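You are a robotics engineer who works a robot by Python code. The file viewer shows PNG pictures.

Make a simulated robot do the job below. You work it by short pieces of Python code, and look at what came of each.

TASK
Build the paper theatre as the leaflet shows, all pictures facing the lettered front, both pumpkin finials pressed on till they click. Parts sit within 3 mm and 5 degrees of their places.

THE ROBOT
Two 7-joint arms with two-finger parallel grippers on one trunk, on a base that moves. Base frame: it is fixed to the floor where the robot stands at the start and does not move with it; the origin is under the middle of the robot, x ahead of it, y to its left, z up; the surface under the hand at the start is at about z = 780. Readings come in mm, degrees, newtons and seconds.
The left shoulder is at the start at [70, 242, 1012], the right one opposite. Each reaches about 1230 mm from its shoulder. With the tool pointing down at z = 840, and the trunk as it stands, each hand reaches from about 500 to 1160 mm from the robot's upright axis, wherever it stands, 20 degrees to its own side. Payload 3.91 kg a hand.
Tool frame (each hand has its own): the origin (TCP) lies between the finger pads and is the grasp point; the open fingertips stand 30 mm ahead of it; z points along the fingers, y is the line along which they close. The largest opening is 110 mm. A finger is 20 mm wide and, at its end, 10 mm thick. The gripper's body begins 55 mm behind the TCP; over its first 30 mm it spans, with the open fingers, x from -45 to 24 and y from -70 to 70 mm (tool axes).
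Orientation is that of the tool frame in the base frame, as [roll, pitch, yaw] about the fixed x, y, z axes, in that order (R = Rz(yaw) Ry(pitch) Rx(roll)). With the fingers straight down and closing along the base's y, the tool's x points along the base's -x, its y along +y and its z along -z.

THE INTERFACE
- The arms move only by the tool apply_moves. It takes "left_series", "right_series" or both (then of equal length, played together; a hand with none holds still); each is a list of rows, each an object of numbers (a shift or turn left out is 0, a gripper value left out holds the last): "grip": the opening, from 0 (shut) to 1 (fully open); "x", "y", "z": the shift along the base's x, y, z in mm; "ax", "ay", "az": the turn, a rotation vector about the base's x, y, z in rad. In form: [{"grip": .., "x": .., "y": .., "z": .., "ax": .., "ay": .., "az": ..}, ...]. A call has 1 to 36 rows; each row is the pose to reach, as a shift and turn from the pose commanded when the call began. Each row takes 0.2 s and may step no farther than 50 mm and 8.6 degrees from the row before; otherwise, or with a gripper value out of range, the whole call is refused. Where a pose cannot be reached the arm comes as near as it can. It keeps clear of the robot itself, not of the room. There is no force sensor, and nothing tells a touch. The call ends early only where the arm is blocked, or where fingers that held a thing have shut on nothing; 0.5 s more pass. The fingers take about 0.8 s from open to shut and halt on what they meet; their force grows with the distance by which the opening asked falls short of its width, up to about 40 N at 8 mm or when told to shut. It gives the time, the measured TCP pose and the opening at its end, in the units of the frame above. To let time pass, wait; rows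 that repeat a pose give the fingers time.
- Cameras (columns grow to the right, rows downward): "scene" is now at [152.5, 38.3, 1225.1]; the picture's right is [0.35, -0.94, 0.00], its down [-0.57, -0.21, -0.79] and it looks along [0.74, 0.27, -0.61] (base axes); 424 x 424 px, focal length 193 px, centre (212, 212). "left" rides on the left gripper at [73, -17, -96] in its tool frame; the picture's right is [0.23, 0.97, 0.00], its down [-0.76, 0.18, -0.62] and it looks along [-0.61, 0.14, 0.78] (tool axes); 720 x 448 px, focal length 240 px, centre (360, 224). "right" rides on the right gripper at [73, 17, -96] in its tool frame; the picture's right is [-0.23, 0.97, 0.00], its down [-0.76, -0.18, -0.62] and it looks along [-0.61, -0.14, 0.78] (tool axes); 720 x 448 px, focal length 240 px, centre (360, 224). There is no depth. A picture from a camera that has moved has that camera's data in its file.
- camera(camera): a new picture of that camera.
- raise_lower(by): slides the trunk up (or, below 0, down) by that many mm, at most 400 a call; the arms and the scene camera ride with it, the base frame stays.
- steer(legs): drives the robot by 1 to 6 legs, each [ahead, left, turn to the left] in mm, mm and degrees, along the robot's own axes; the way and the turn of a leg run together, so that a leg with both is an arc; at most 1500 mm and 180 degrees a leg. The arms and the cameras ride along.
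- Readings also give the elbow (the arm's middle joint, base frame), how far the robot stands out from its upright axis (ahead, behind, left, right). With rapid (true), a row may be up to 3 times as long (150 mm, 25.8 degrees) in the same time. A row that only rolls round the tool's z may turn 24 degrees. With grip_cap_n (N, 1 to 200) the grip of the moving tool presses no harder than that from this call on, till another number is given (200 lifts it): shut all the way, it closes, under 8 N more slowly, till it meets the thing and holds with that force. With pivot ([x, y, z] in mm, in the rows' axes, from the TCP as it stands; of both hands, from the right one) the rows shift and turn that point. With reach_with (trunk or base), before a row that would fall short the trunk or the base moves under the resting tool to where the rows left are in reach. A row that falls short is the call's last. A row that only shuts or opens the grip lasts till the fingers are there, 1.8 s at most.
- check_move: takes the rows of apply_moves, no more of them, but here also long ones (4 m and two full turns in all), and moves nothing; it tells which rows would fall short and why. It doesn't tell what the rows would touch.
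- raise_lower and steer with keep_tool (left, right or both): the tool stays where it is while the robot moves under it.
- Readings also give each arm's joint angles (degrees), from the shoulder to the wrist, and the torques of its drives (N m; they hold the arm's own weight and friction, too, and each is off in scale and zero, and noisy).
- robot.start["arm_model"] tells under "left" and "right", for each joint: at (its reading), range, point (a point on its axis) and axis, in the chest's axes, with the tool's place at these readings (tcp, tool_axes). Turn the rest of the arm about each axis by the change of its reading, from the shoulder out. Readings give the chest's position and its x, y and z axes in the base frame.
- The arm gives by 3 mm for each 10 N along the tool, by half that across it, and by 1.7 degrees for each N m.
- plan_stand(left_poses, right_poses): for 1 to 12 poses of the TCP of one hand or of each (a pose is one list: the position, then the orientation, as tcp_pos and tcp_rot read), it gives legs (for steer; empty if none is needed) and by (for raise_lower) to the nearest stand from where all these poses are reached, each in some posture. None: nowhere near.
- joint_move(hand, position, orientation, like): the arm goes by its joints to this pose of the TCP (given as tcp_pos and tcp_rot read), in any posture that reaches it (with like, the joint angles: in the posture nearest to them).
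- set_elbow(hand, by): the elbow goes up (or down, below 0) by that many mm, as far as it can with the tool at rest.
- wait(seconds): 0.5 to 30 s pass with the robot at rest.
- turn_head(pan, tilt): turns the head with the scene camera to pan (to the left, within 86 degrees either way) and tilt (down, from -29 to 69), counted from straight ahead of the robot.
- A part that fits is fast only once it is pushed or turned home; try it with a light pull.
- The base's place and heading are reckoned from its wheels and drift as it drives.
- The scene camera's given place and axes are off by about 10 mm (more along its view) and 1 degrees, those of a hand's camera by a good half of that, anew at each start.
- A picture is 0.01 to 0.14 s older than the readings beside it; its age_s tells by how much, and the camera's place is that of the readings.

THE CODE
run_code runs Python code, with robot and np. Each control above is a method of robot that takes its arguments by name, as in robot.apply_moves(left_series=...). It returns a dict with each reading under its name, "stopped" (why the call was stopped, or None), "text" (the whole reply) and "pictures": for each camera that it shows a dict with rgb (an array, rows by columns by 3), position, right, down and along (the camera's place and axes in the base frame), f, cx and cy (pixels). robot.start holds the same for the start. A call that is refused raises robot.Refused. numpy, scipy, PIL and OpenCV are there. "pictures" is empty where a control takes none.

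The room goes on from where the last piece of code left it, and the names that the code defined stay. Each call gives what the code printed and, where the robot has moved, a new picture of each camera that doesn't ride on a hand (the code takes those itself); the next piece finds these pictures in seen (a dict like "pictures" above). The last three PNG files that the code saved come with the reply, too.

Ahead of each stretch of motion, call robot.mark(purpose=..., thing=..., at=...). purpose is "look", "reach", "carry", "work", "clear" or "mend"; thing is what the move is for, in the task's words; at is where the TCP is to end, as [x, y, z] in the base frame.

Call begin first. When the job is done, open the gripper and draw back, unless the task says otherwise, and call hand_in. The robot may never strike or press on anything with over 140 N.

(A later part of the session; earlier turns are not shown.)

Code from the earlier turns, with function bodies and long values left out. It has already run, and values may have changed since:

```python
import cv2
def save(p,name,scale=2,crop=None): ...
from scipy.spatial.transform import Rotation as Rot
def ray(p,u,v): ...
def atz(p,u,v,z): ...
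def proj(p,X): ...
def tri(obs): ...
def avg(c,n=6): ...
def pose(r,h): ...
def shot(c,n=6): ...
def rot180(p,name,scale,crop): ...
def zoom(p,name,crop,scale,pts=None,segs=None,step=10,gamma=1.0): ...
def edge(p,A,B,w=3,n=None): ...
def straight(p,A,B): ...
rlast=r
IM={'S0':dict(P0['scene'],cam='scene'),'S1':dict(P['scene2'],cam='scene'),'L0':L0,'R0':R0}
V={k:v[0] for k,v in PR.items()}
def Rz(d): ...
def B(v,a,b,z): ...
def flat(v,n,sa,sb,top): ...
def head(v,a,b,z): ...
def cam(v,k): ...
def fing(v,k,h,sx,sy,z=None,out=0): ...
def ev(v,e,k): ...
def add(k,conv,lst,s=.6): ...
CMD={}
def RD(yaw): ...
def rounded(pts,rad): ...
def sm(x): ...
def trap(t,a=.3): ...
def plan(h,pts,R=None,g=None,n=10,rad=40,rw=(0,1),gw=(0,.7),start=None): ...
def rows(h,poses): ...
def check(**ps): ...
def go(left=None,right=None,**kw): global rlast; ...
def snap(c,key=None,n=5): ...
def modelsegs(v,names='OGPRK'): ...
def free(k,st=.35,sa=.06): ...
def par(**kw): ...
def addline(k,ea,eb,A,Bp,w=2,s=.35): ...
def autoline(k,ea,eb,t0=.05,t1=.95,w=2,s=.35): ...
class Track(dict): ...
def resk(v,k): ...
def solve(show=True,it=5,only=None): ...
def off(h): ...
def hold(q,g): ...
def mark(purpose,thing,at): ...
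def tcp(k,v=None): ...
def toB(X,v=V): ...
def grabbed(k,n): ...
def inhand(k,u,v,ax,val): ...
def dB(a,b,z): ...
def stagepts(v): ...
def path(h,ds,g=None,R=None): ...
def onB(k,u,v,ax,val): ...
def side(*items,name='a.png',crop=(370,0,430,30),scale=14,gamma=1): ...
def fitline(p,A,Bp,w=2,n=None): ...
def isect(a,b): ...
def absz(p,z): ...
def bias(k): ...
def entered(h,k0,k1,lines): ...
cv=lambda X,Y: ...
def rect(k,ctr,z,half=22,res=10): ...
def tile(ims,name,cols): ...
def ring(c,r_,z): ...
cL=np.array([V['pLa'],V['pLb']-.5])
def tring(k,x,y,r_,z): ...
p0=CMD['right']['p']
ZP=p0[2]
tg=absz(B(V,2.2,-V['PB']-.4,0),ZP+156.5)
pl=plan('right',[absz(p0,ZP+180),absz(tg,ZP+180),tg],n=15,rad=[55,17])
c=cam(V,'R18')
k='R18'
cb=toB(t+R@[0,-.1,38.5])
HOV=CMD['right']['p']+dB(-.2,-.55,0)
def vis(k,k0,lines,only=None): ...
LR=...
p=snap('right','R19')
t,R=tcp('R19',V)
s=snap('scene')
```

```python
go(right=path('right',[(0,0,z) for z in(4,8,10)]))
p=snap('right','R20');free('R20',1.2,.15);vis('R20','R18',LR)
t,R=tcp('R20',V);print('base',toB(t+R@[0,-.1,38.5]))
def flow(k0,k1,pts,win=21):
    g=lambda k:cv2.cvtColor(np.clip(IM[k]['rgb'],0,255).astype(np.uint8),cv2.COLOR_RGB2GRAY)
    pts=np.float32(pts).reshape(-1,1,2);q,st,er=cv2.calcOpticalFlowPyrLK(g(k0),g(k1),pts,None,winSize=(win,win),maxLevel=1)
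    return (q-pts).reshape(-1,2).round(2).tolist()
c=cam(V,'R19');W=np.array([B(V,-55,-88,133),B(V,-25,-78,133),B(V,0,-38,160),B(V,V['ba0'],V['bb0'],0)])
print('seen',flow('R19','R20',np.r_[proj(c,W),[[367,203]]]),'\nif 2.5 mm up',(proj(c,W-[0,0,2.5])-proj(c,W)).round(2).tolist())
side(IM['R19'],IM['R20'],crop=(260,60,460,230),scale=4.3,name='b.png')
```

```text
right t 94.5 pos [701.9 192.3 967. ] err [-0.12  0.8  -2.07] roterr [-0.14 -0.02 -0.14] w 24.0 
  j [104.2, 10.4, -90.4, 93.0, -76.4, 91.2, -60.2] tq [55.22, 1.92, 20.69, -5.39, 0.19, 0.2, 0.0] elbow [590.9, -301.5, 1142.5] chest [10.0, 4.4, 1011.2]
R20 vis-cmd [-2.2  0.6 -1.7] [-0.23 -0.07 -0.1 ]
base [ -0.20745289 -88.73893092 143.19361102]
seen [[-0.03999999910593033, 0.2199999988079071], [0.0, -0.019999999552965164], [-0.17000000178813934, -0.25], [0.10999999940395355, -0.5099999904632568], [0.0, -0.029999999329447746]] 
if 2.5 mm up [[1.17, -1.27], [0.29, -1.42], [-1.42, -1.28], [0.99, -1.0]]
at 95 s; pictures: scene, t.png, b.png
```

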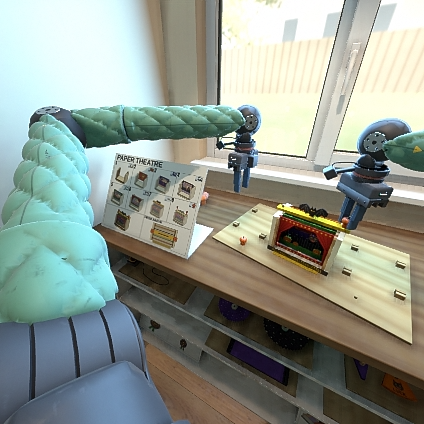

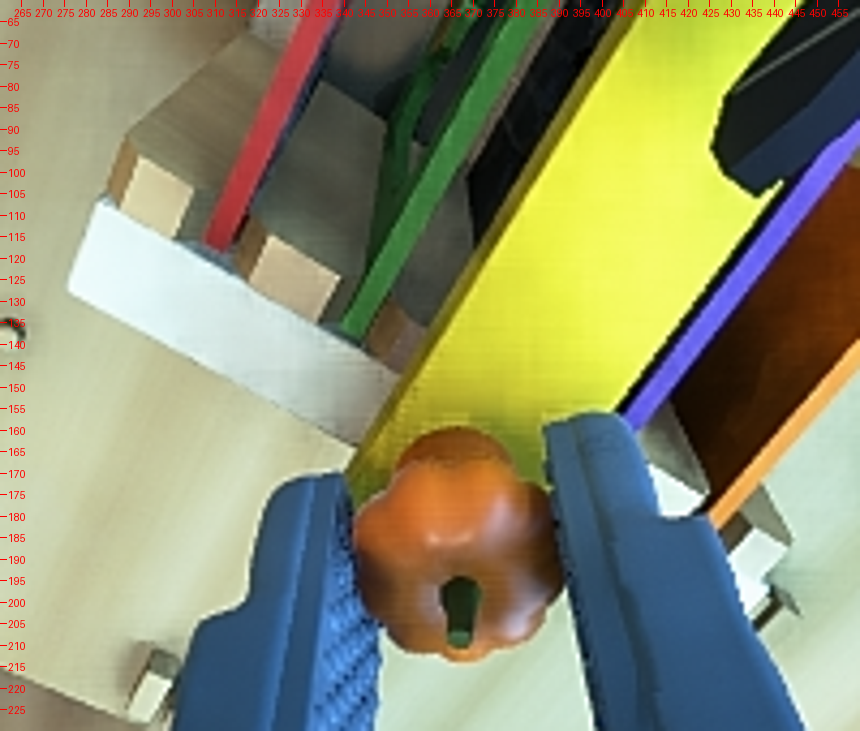

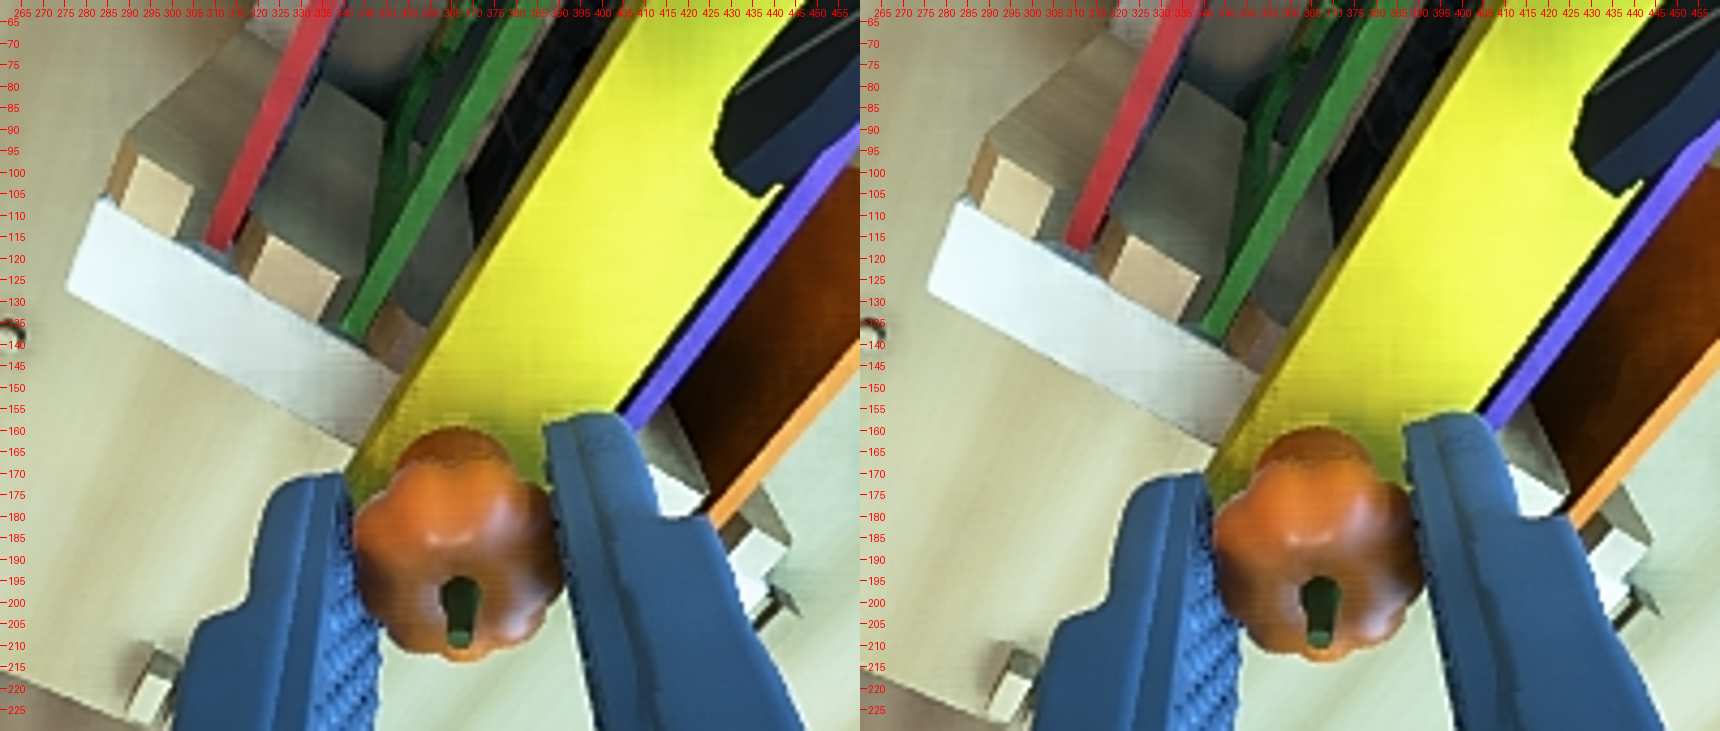

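```python
p0=CMD['right']['p'];endR=B(V,10,-215,290)
mark('clear','right pumpkin finial',endR)
go(right=hold([CMD['right']],42/110))
go(right=plan('right',[p0+[0,0,55],endR],n=9,rad=[25]))
am=robot.start['arm_model']['left']
def fk(j):
    R=np.eye(3);t=np.zeros(3);pts=[]
    for i in range(7):
        P_=np.array(am['point'][i]);ax=np.array(am['axis'][i]);pts.append(R@P_+t)
        Ri=Rot.from_rotvec(ax/np.linalg.norm(ax)*np.radians(j[i]-am['at'][i])).as_matrix()
        t=t+R@(P_-Ri@P_);R=R@Ri
    Cx=np.array(rlast['chest axes']).T;c0=np.array(rlast['chest position'])
    return c0+Cx@(R@np.array(am['tcp'])+t),Cx@R@np.array(am['tool_axes']).T,c0+np.array(pts)@Cx.T
def sim(j,d,n=40):
    j=np.array(j,float);t0,R0_,_=fk(j)
    for i in range(1,n+1):
        t,R,_=fk(j);J=np.zeros((6,7))
        for a in range(7):
            jj=j.copy();jj[a]+=.01;t2,R2,_=fk(jj);J[:,a]=np.r_[t2-t,Rot.from_matrix(R2@R.T).as_rotvec()*300]/.01
        j+=np.linalg.pinv(J)@np.r_[t0+d*i/n-t,Rot.from_matrix(R0_@R.T).as_rotvec()*300]
    return j
C={k:cam(V,k) for k in('S0','S1','L0')}
lc=tri([(C['S0'],246/3,436/3),(C['L0'],630/2,135/2),(C['S1'],625/3,507/3)])[0];lb=atz(C['S0'],272/3,762/3,781);lt=atz(C['S1'],349/3,461/3,lc[2]);print(lc,lb,lt)
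EDGE=np.r_[np.linspace(lc,lb,80),np.linspace(lc,lt,80)]
def clear(j,tcp_):
    t,R,pts=fk(j);pts=pts+(tcp_-t);F=np.r_[np.linspace(pts[5],pts[4],60),np.linspace(pts[4],pts[3],20)]
    return round(np.linalg.norm(F[:,None]-EDGE[None],axis=-1).min()),pts[3].round()
jt=sim([-41.2,130.8,43.0,118.3,113.6,-71.2,-29.3],np.array([630.6-666.5,511.5-279.3,987.2-932.3]));print('test',jt.round(1),rlast['left_joint angles'])
j0=rlast['left_joint angles'];t0=np.array(rlast['left_tcp_pos']);tgL=B(V,*cL,38.5)
print('now',clear(j0,t0));j1=sim(j0,tgL-t0);print(j1.round(1),clear(j1,tgL))
j2=sim([-25.8,116.6,28.5,114.1,111.5,-80.4,-46.8],tgL-np.array([648.1,470.3,963.9]));print('from 1230 elbow',j2.round(1),clear(j2,tgL))
s=snap('scene');zoom(s,'c.png',(90,60,424,320),4.5)
```

```text
right t 95.4 pos [701.  190.8 970.4] err [-1.02 -0.7   1.33] roterr [-0.22  0.04 -0.14] w 41.7 
  j [104.3, 10.3, -90.3, 92.9, -76.3, 91.4, -60.3] tq [50.44, 2.76, 18.14, -4.62, 0.11, -0.33, 0.05] elbow [593.3, -302.4, 1146.8] chest [9.6, 4.2, 1011.5]
right t 97.5 pos [ 727.2   68.5 1077.4] err [-0.95  0.41  1.7 ] roterr [-0.22  0.04 -0.14] w 41.7 
  j [109.0, 21.1, -86.1, 94.5, -71.7, 98.9, -67.6] tq [49.81, -1.84, 18.5, -6.85, 0.36, -0.01, -0.15] elbow [562.1, -399.0, 1184.9] chest [7.3, 3.2, 1011.3]
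[ 522.54609232  562.84335056 1040.88948235] [383.24348261 510.09267966 781.        ] [ 364.51980112  947.23726365 1040.88948235]
test [-26.4 108.   35.8 113.3 107.6 -90.3 -49. ] [-27.6, 107.7, 37.0, 113.3, 107.1, -90.6, -48.6]
now (133, array([ 191.,  754., 1156.]))
[-36.9 106.2  31.5 127.5  95.9 -76.7 -35.6] (49, array([ 205.,  759., 1121.]))
from 1230 elbow [-29.8 111.1  21.9 127.4  98.7 -71.4 -36. ] (56, array([ 211.,  746., 1167.]))
at 97 s; pictures: scene, c.png
```

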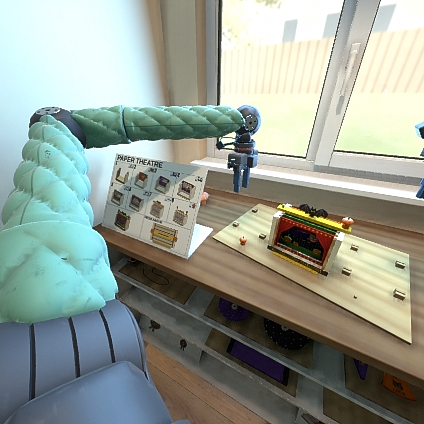

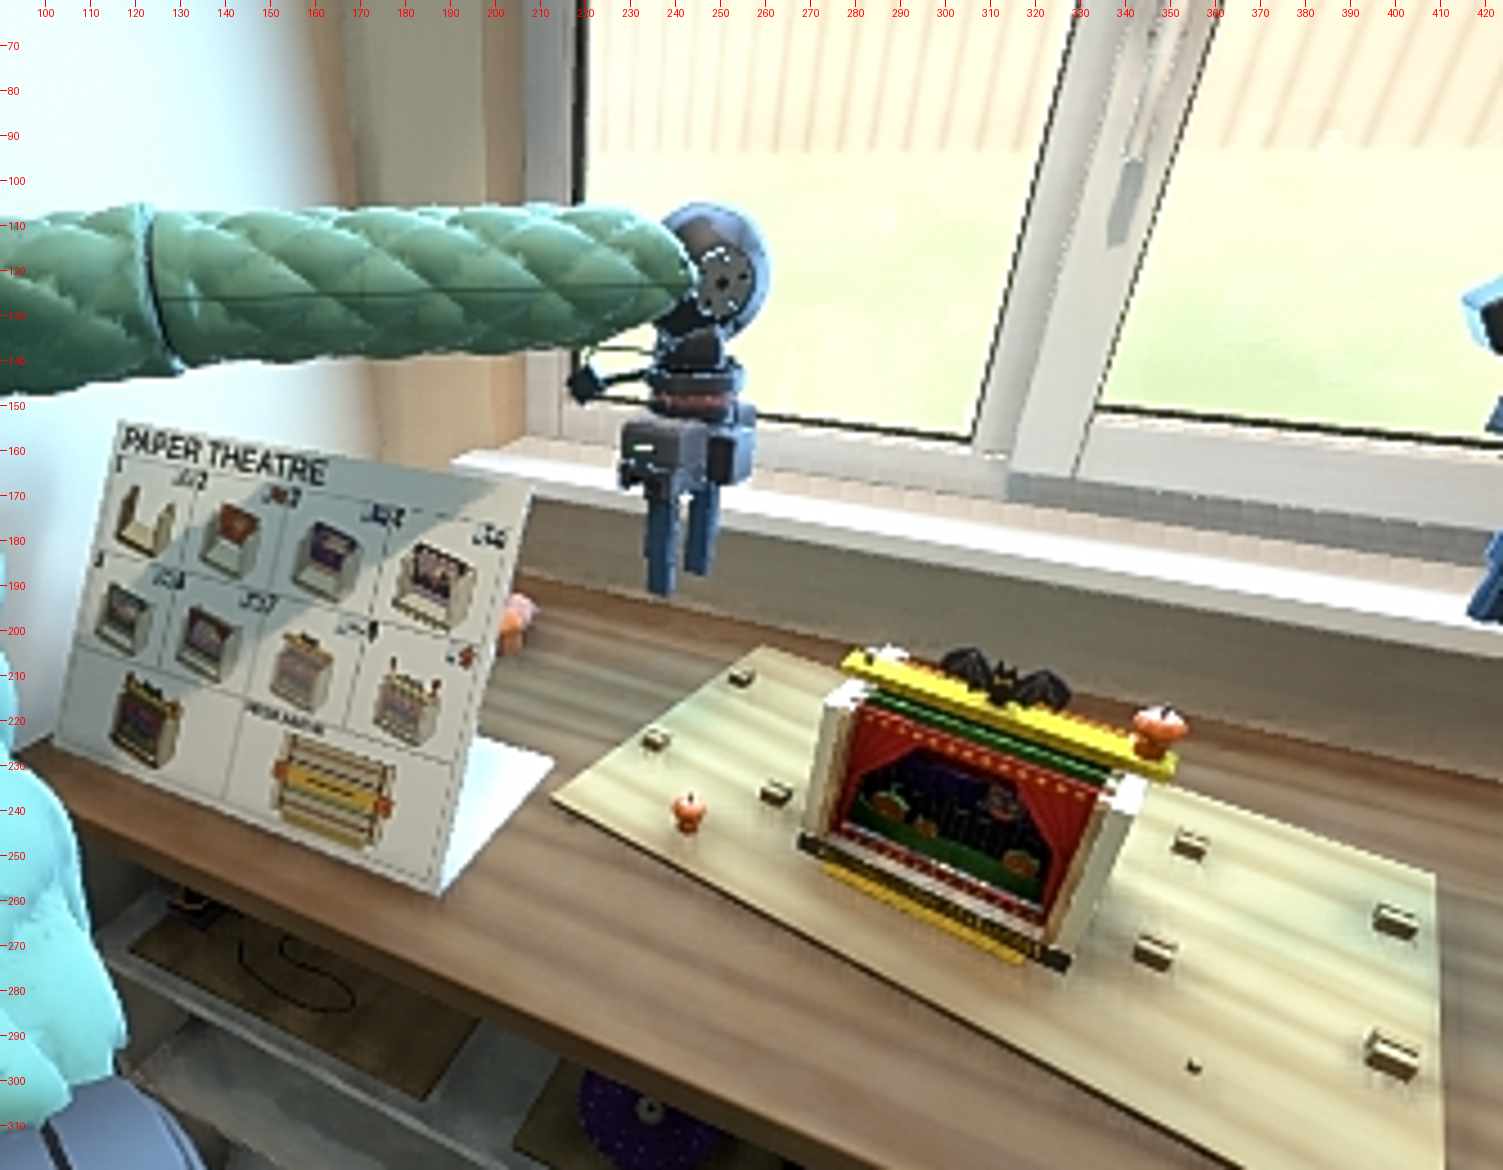

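```python
def raise_(j,by,n=40):
    j=np.array(j,float);t0,R0_,p0_=fk(j)
    for i in range(1,n+1):
        t,R,pt=fk(j);J=np.zeros((7,7))
        for a in range(7):
            jj=j.copy();jj[a]+=.01;t2,R2,p2=fk(jj);J[:,a]=np.r_[t2-t,Rot.from_matrix(R2@R.T).as_rotvec()*300,p2[3,2]-pt[3,2]]/.01
        j+=np.linalg.pinv(J)@np.r_[t0-t,Rot.from_matrix(R0_@R.T).as_rotvec()*300,p0_[3,2]+by*i/n-pt[3,2]]
    return j
for by in(100,150,200,240,280):
    ja=raise_(j0,by);jb=sim(ja,tgL-t0);jc=sim(jb,B(V,0,88,218)-tgL)
    print(by,ja.round(),clear(ja,t0),'|',jb.round(),clear(jb,tgL),'|',jc.round())
t,R,pts=fk(j0);pts=pts+(t0-t);c=cam(V,s)
for f_ in(.2,.4,.6):
    X=pts[5]+(pts[4]-pts[5])*f_;print(proj(c,X).round(1),proj(c,X+[0,0,45]).round(1),proj(c,X-[0,0,45]).round(1))
```

```text
100 [-14. 119.  15. 113. 115. -79. -53.] (156, array([ 178.,  715., 1256.])) | [-24. 118.  12. 128. 102. -63. -38.] (67, array([ 219.,  718., 1229.])) | [-26. 132.  29. 113. 122. -72. -43.]
150 [-11. 125.   8. 113. 120. -72. -57.] (165, array([ 177.,  685., 1306.])) | [-22. 126.   6. 128. 107. -55. -40.] (80, array([ 232.,  683., 1286.])) | [-23. 136.  23. 113. 126. -68. -47.]
200 [-10. 132.   2. 113. 126. -66. -61.] (172, array([ 180.,  646., 1356.])) | [-21. 135.   0. 128. 113. -46. -44.] (95, array([ 251.,  631., 1345.])) | [-21. 141.  17. 113. 132. -63. -51.]
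240 [-10. 138.  -2. 113. 132. -60. -66.] (176, array([ 188.,  605., 1396.])) | [-22. 143.  -4. 128. 121. -39. -50.] (108, array([ 271.,  575., 1389.])) | [-19. 147.  12. 113. 138. -59. -56.]
280 [-11. 146.  -8. 113. 141. -55. -73.] (179, array([ 201.,  551., 1435.])) | [-23. 151.  -9. 128. 133. -31. -60.] (121, array([ 296.,  510., 1425.])) | [-18. 154.   5. 113. 147. -54. -63.]
[224.1 121.6] [224.6 104. ] [223.6 137.8]
[201.  122.3] [200.5 104.5] [201.3 138.8]
[177.2 123.1] [175.8 105.1] [178.5 139.7]
at 97 s; pictures: none, as the robot has not moved
```

```python
cL=np.array([V['pLa'],V['pLb']-.4]);tgP=B(V,cL[0]+1.1,cL[1]+1.5,38.5-2.6)
mark('reach','left pumpkin finial',tgP)
rr=robot.set_elbow(hand='left',by=200);rlast={k:v for k,v in rr.items() if k!='pictures'}
print(rr['stopped'],rr['left_tcp_pos'],rr['left_tcp_rot'],rr['left_joint angles'],rr['left_elbow'],CMD['left']['p'],rr['chest position'])
j0=rlast['left_joint angles'];t0=np.array(rlast['left_tcp_pos']);cl=clear(sim(j0,tgL-t0),tgL);print(cl)
if cl[0]>78 and np.linalg.norm(t0-CMD['left']['p'])<6:
    pl=plan('left',[tgP+[0,0,105],tgP+[0,0,30]],n=10,rad=[55])
    go(left=pl)
    print(clear(rlast['left_joint angles'],np.array(rlast['left_tcp_pos'])))
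    p=snap('left','L16');free('L16',.8,.1);c=cam(V,'L16')
    zoom(p,'a.png',(0,0,720,330),2.2,segs=[proj(c,ring(cL,8.5,0)),proj(c,ring(cL,13,20))]+[proj(c,q) for q in modelsegs(V,'')[2:3]],step=20)
    zoom(p,'b.png',(290,100,430,220),9,segs=[proj(c,ring(cL,8.5,0)),proj(c,ring(cL,13,20))])
s=snap('scene');zoom(s,'c.png',(90,60,424,320),4.5)
```

```text
None [629.7, 512.0, 987.1] [179.8, 0.0, 98.3] [-10.4, 131.8, 2.6, 113.2, 125.9, -66.3, -61.0] [171.6, 643.7, 1359.5] [632.68075426 514.05019221 985.51613191] [8.8, 1.9, 1011.5]
(95, array([ 249.,  632., 1342.]))
left t 101.7 pos [571.7 435.3 852.1] err [-2.39 -1.25  0.5 ] roterr [-0.2  -0.03  0.06] w 41.8 
  j [-18.4, 130.6, 2.8, 127.2, 113.2, -53.0, -44.2] tq [19.89, 16.95, 12.66, -8.52, -0.33, 0.5, -0.28] elbow [217.4, 651.6, 1337.5] chest [8.3, 2.8, 1012.0]
(101, array([ 223.,  655., 1328.]))
at 102 s; pictures: scene, a.png, b.png, c.png
```

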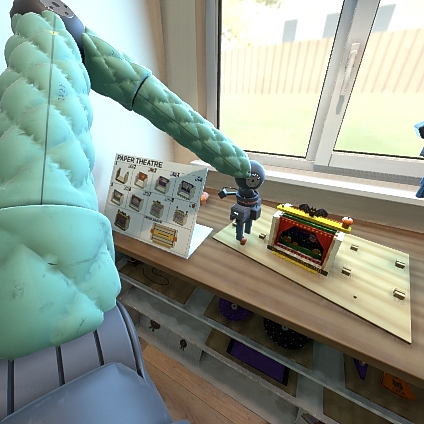

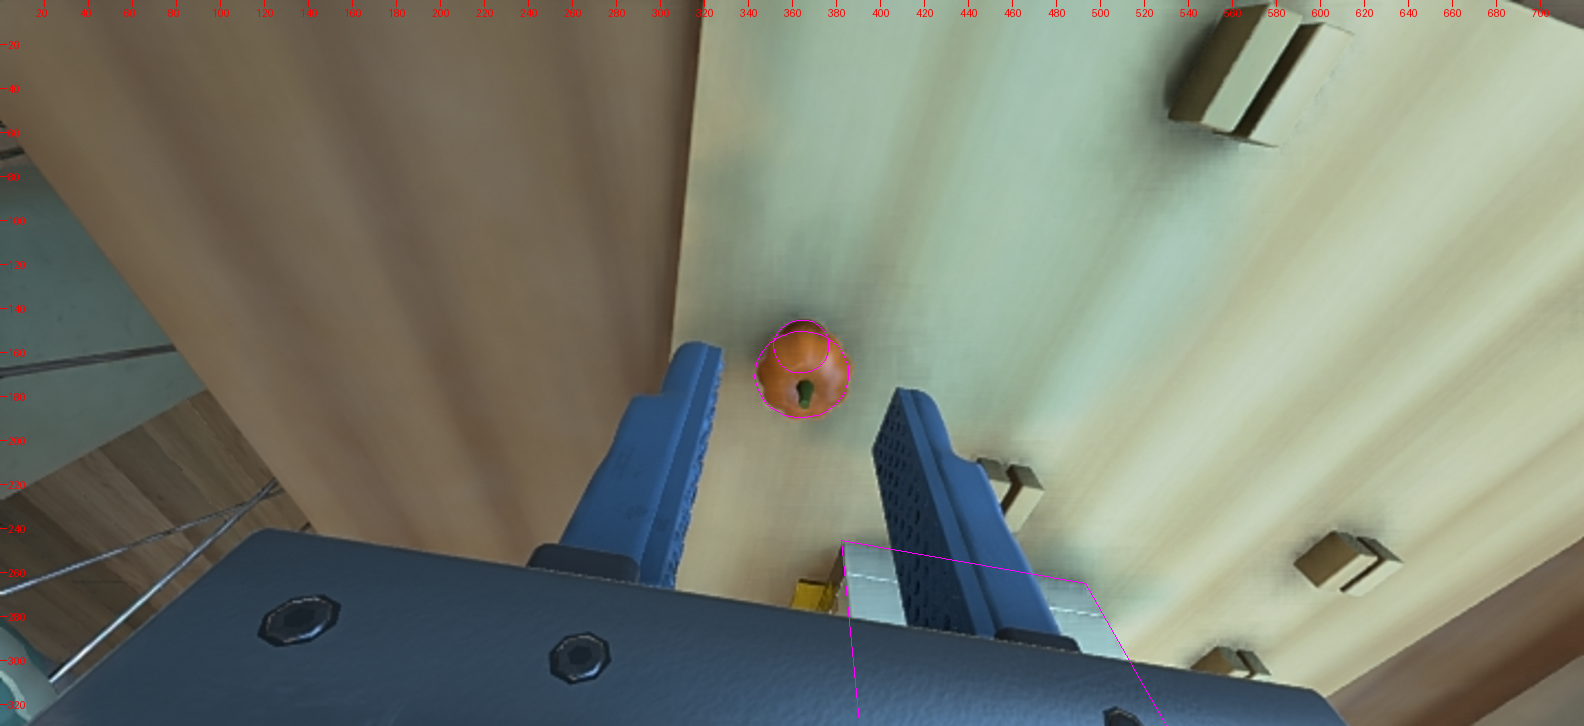

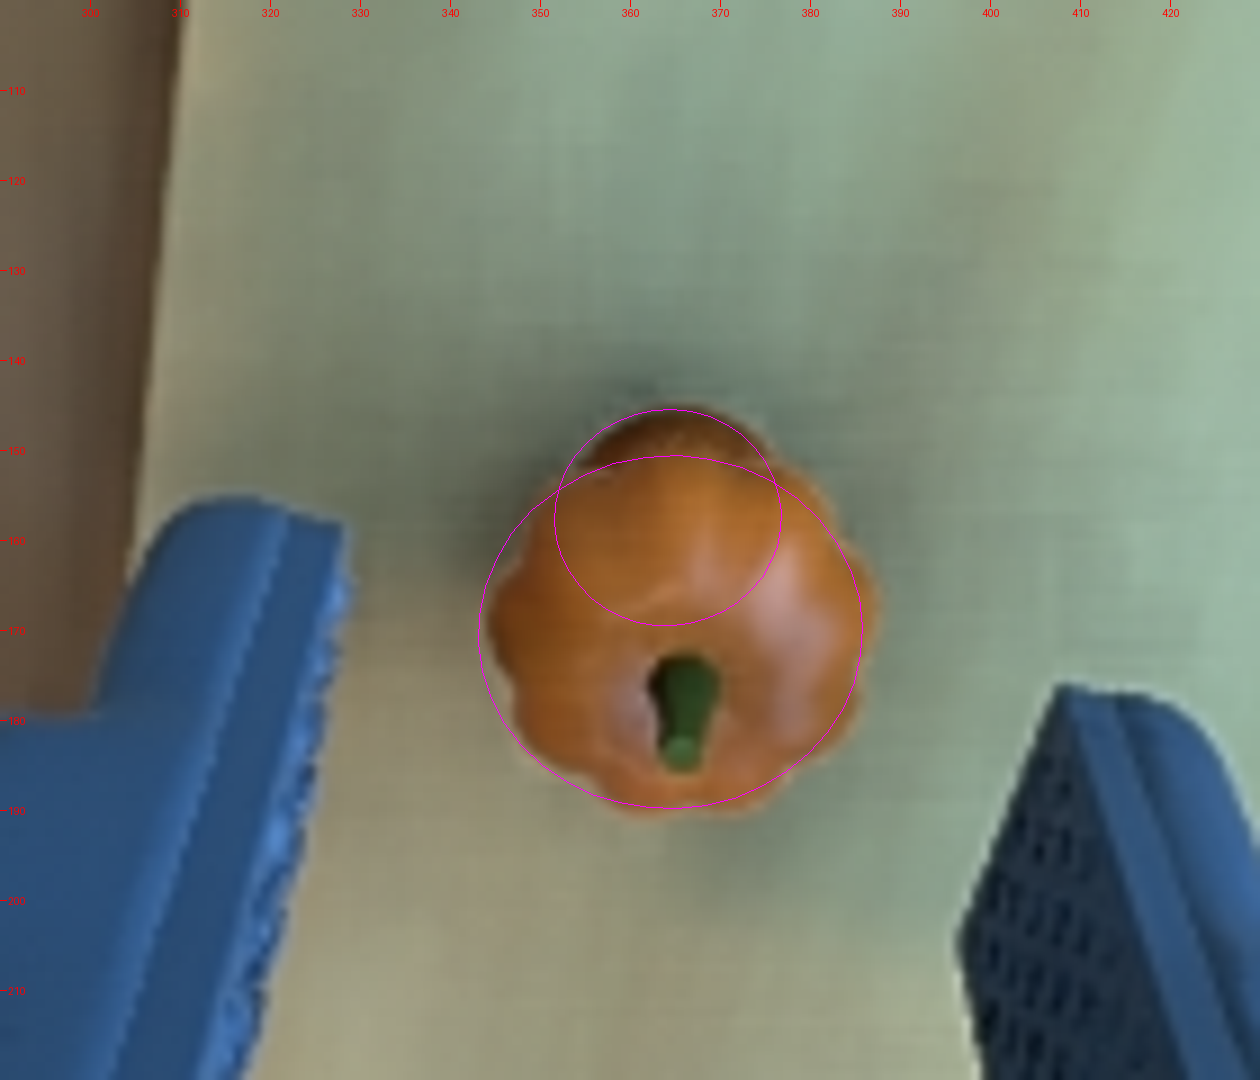

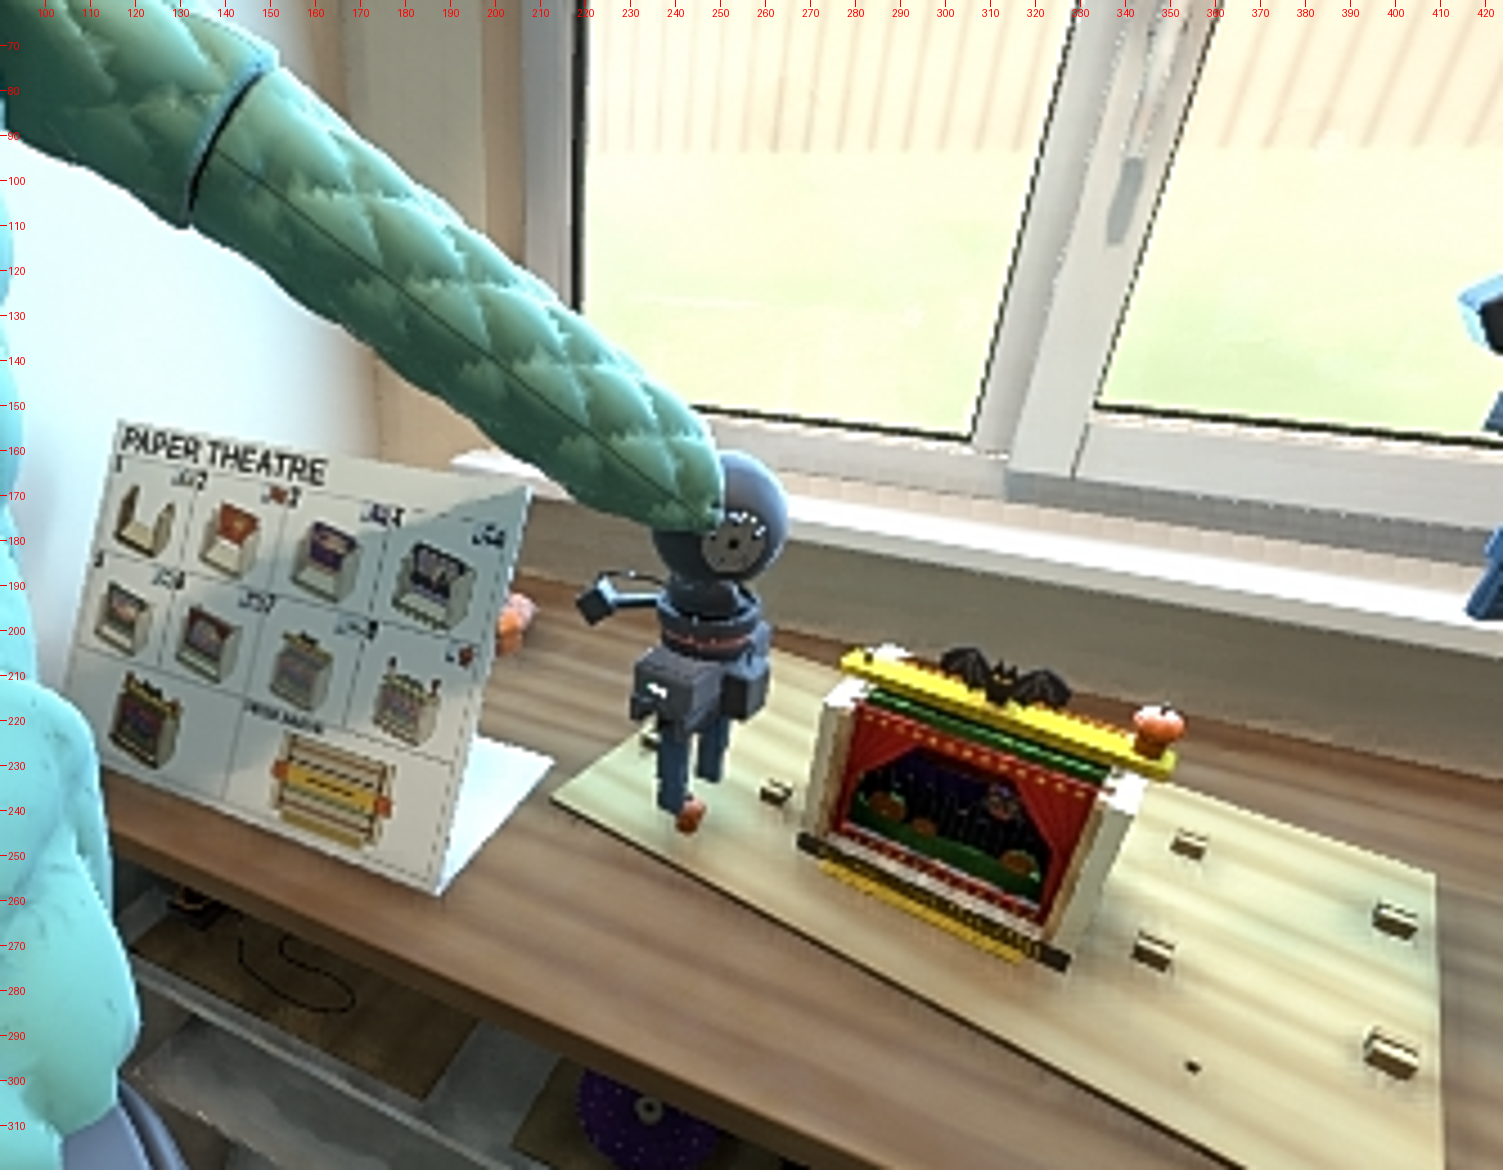

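```python
k='L16'
add(k,lambda X,Y:(X/2.2,Y/2.2),[("B(-SD,SW,0)",843,541)],.6)
add(k,lambda X,Y:(290+X/9,100+Y/9),[("B(pLa,pLb,pz)",682,632)],.5)
autoline(k,"B(ba0,235,0)","B(ba0,170,0)",.05,.9,3)
solve(only=['p','L16']);bias(k)
t,R=tcp(k,V);q=R.T@(B(V,V['pLa'],V['pLb'],0)-t);print(q)
d=R@np.array([q[0],q[1]+.2,0]);d[2]=-(q[2]-38.5)
pl=plan('left',[CMD['left']['p']+d],g=.32,n=5,gw=(0,1))
go(left=pl+hold(pl,0),grip_cap_n=200)
p=snap('left','L17');free('L17',.8,.1)
zoom(p,'b.png',(300,110,440,230),9,segs=[tring('L17',0,-.2,8.5,38.5),tring('L17',0,-.2,13,18.5)])
print(toB(CMD['left']['p']))
```

```text
pLa=-90.21±0.3 pLb=170.93±0.4 pRa=-80.20±0.3 pRb=-169.66±0.3 pz=19.86±0.5 pit=20.09±0.0 L16_dx=-0.38±0.4 L16_ax=0.00±0.1 L16_dy=-0.24±0.5 L16_ay=0.02±0.1 L16_dz=-0.04±0.6 L16_az=0.01±0.1
  out S0 F('O',-1,-1,0) [1.4 0.5]
rms 0.5048822136241842
L16 vis-cmd [-1.3 -1.1  1.6] [-0.11  0.03  0.05]
[ 0.23677926  0.30582148 67.45839804]
left t 103.7 pos [573.3 434.2 824.6] err [-1.26 -2.65  1.96] roterr [-0.21  0.07  0.06] w 24.5 
  j [-21.5, 130.9, 2.4, 127.2, 111.0, -50.2, -43.0] tq [20.32, 16.84, 13.76, -7.98, -0.1, 0.59, -0.38] elbow [233.8, 651.0, 1327.8] chest [8.2, 3.2, 1010.9]
[-88.66778593 172.11528596  36.90616146]
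at 104 s; pictures: scene, b.png
```

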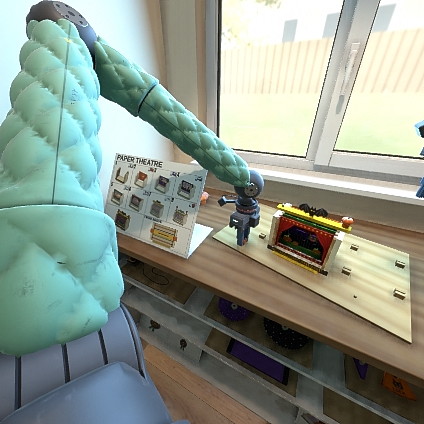

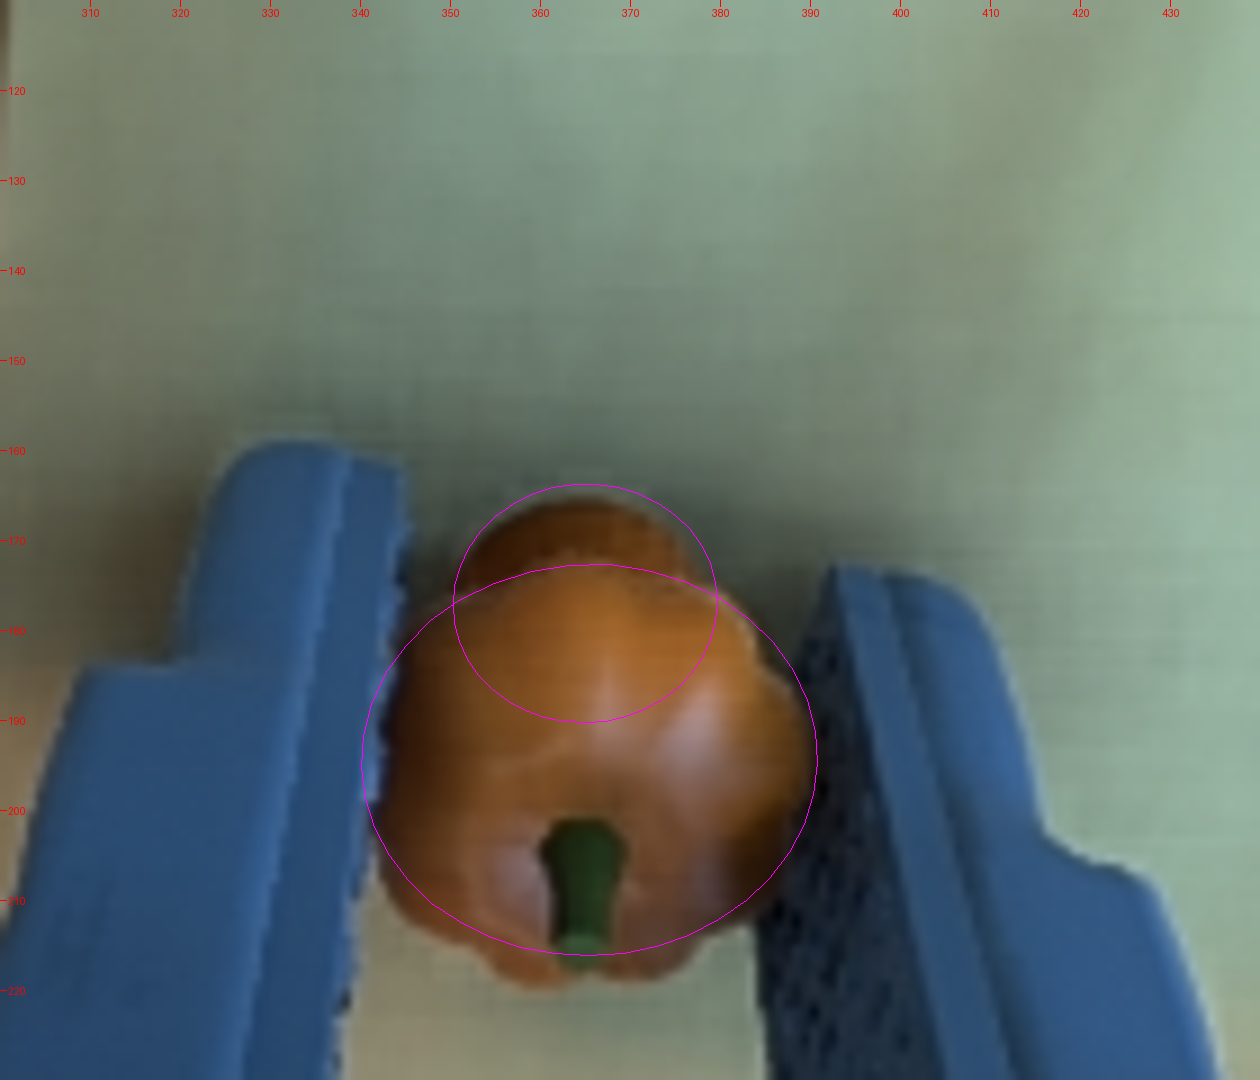

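```python
t,R=tcp('L17',V);c0=proj(cam(V,'L17'),t+R@[0,-.2,38.5]);PIN=inhand('L17',c0[0]-.6,c0[1]+1.4,2,38.5);print(PIN)
p0=CMD['left']['p'];ZP=p0[2];tg=absz(B(V,1.2-PIN[1],V['PB']+1.1-PIN[0],0),ZP+156)
pl=plan('left',[absz(p0,ZP+180),absz(tg,ZP+180),tg],n=15,rad=[55,17])
mark('carry','left pumpkin finial',absz(tg,ZP+142.6))
go(left=pl)
p=snap('left','L18');free('L18',.8,.1);c=cam(V,'L18')
zoom(p,'a.png',(130,0,620,310),3.2,pts=proj(c,stagepts(V)))
zoom(p,'b.png',(260,110,480,240),7.5,segs=[tring('L18',*PIN[:2],8.5,38.5),proj(c,ring((0,V['PB']),4,142.6))])
s=snap('scene');zoom(s,'c.png',(240,150,330,240),12)
```

```text
[-0.95860422 -0.31307426 38.5       ]
left t 107.3 pos [675.3 367.3 980.1] err [-0.33 -1.53  1.46] roterr [-0.11  0.08 -0.04] w 24.5 
  j [-26.6, 132.7, 25.9, 114.1, 122.5, -69.0, -44.0] tq [24.53, 14.12, 16.76, -11.73, -0.18, 0.55, -0.16] elbow [270.1, 627.0, 1335.6] chest [8.6, 2.0, 1010.7]
at 107 s; pictures: scene, a.png, b.png, c.png
```

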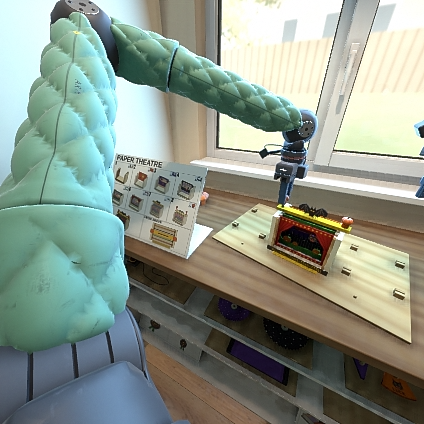

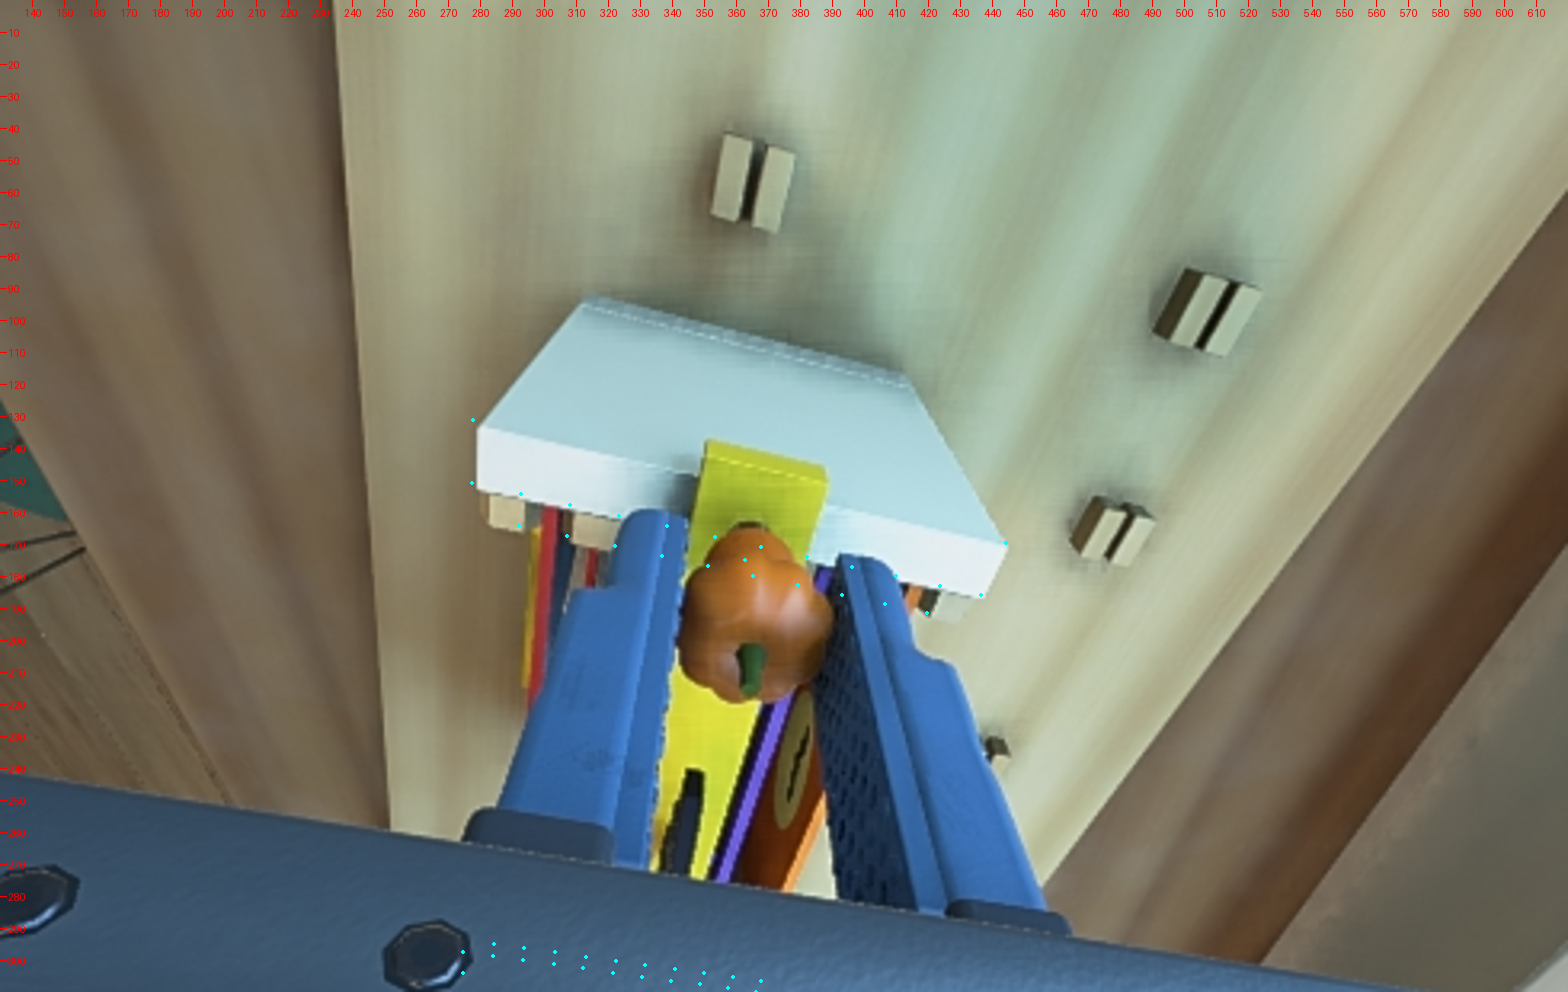

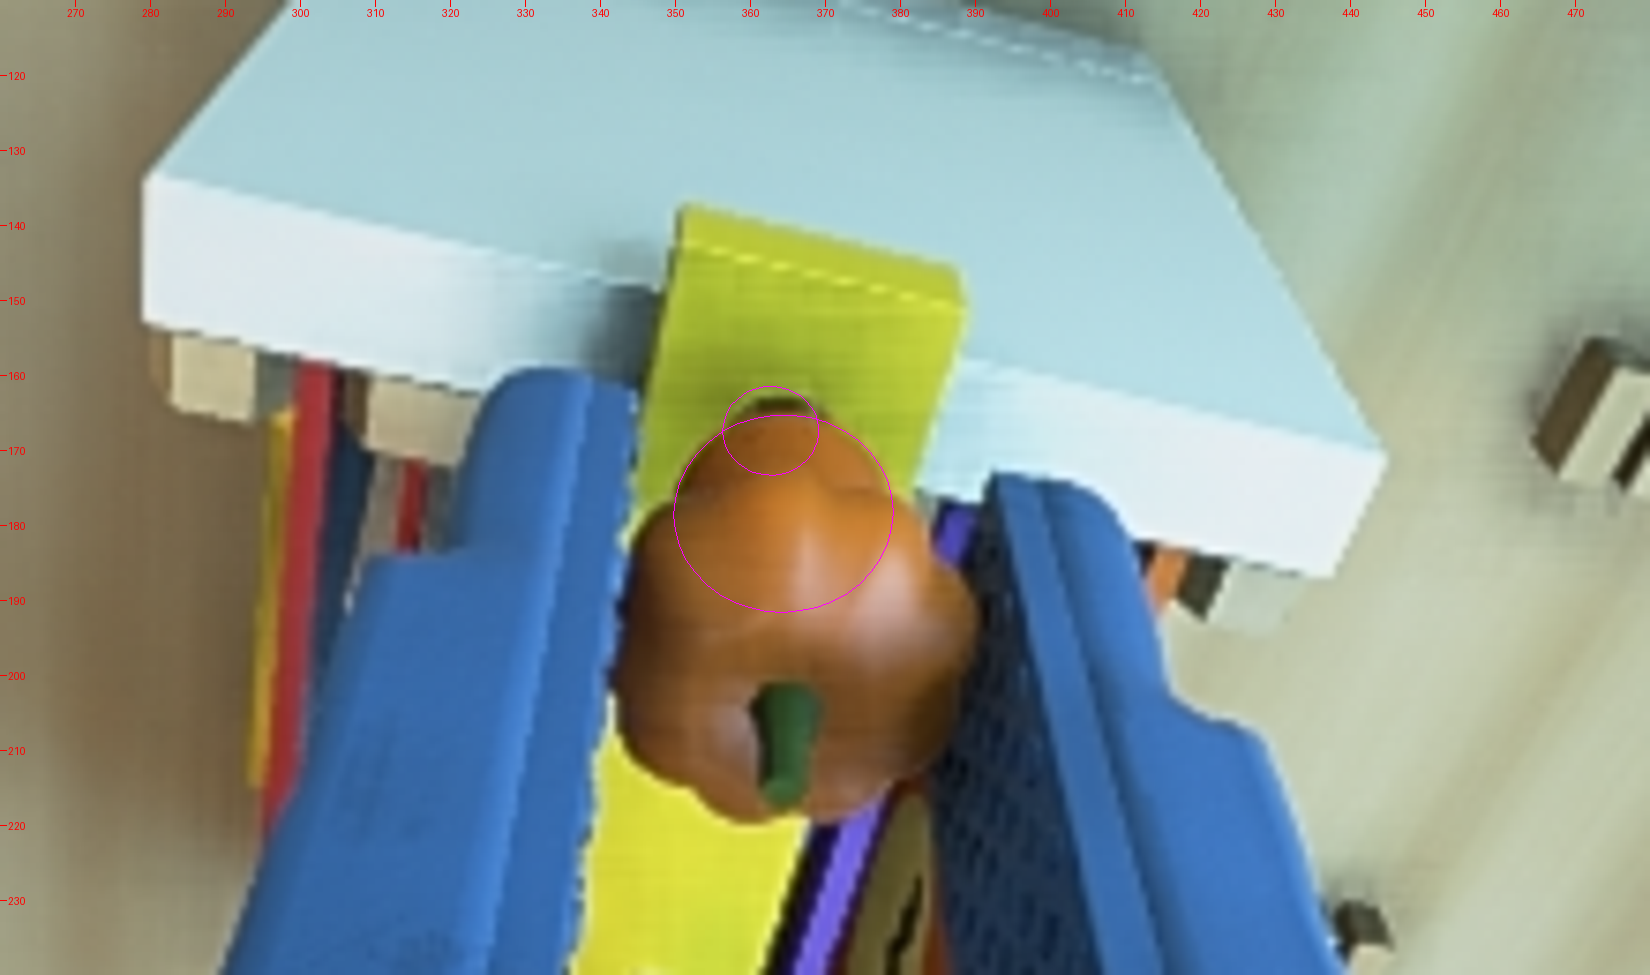

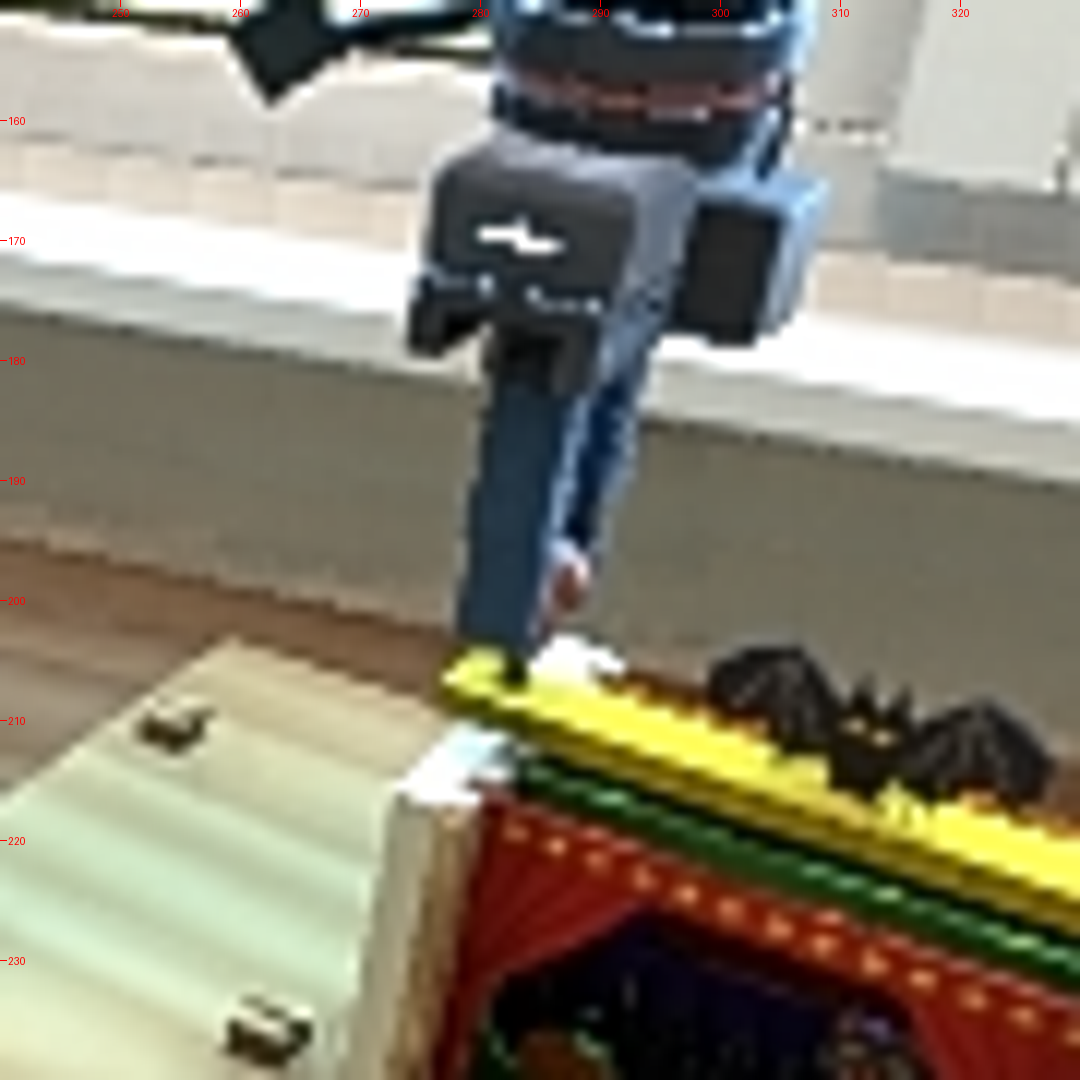

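```python
k='L18';free(k,1.2,.12)
add(k,lambda X,Y:(260+X/7.5,110+Y/7.5),[("B(-SD,SW,SH)",143,175),("B(-SD,WI,SH)",142,323),("B(SD,SW,SH)",1388,457),("B(SD,WI,SH)",1332,579),("B(-2*pit-FUN,RI,SH)",253,424)],.4)
autoline(k,"B(ba0,140,0)","B(ba0,-130,0)",.05,.9,3)
autoline(k,"B(ba1,130,0)","B(ba1,-130,0)",.05,.9,3)
solve(only=['P','L18']);bias(k)
t,R=tcp(k,V);cb=toB(t+R@PIN);print('base',cb)
da,db=-cb[0],V['PB']-cb[1];dz=cb[2]-142.9
assert abs(da)<2 and abs(db)<2 and 11<dz<17
mark('work','left pumpkin finial',CMD['left']['p']+dB(da,db,-dz))
go(left=path('left',[(da,db,-(dz+7.3)*f_) for f_ in(.05,.21,.41,.6,.77,.91,1)]))
LL=[("B(ba0,140,0)","B(ba0,-110,0)",.05,.9,3),("B(ba1,130,0)","B(ba1,-110,0)",.05,.9,3),("B(-SD,SW,SH)","B(-SD,WI,SH)",.2,.8,3.5),("B(SD,SW,SH)","B(SD,WI,SH)",.2,.8,3.5),("B(SD,SW,SH)","B(25,SW,SH)",.1,.9,3.5),("B(-SD,SW,SH)","B(-30,SW,SH)",.1,.9,3.5)]
p=snap('left','L19');free('L19',1.2,.15);vis('L19','L18',LL)
t,R=tcp('L19',V);print('base',toB(t+R@PIN))
side(IM['L18'],IM['L19'],crop=(325,130,405,225),scale=10,name='b.png')
s=snap('scene');zoom(s,'c.png',(240,150,330,240),12)
```

```text
PB=88.14±0.1 PH=152.50±0.5 Pa=150.83±0.4 Pb=-0.11±0.3 Py=0.07±0.2 Pl=-0.08±0.2 L18_dx=-0.95±0.4 L18_ax=0.03±0.1 L18_dy=0.74±0.4 L18_ay=0.00±0.1 L18_dz=-0.01±0.4 L18_az=-0.07±0.1
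  out S0 F('O',-1,-1,0) [1.4 0.5]
rms 0.5047833778348129
L18 vis-cmd [-1.  -0.3  2.2] [-0.18  0.1  -0.06]
base [1.05184230e-01 8.88474667e+01 1.56682759e+02]
left t 108.8 pos [674.5 365.6 966.2] err [-1.13 -2.52  8.64] roterr [ 0.11 -0.08 -0.04] w 24.5 
  j [-27.6, 132.7, 25.6, 114.5, 121.4, -67.6, -43.5] tq [16.09, 12.25, 6.89, -7.02, -0.18, 0.38, -0.42] elbow [273.7, 627.3, 1333.3] chest [7.1, 1.6, 1011.7]
L19 vis-cmd [-1.2 -1.  10. ] [-0.09 -0.17 -0.05]
base [5.42333671e-03 8.74947671e+01 1.43377689e+02]
at 109 s; pictures: scene, t.png, b.png, c.png
```

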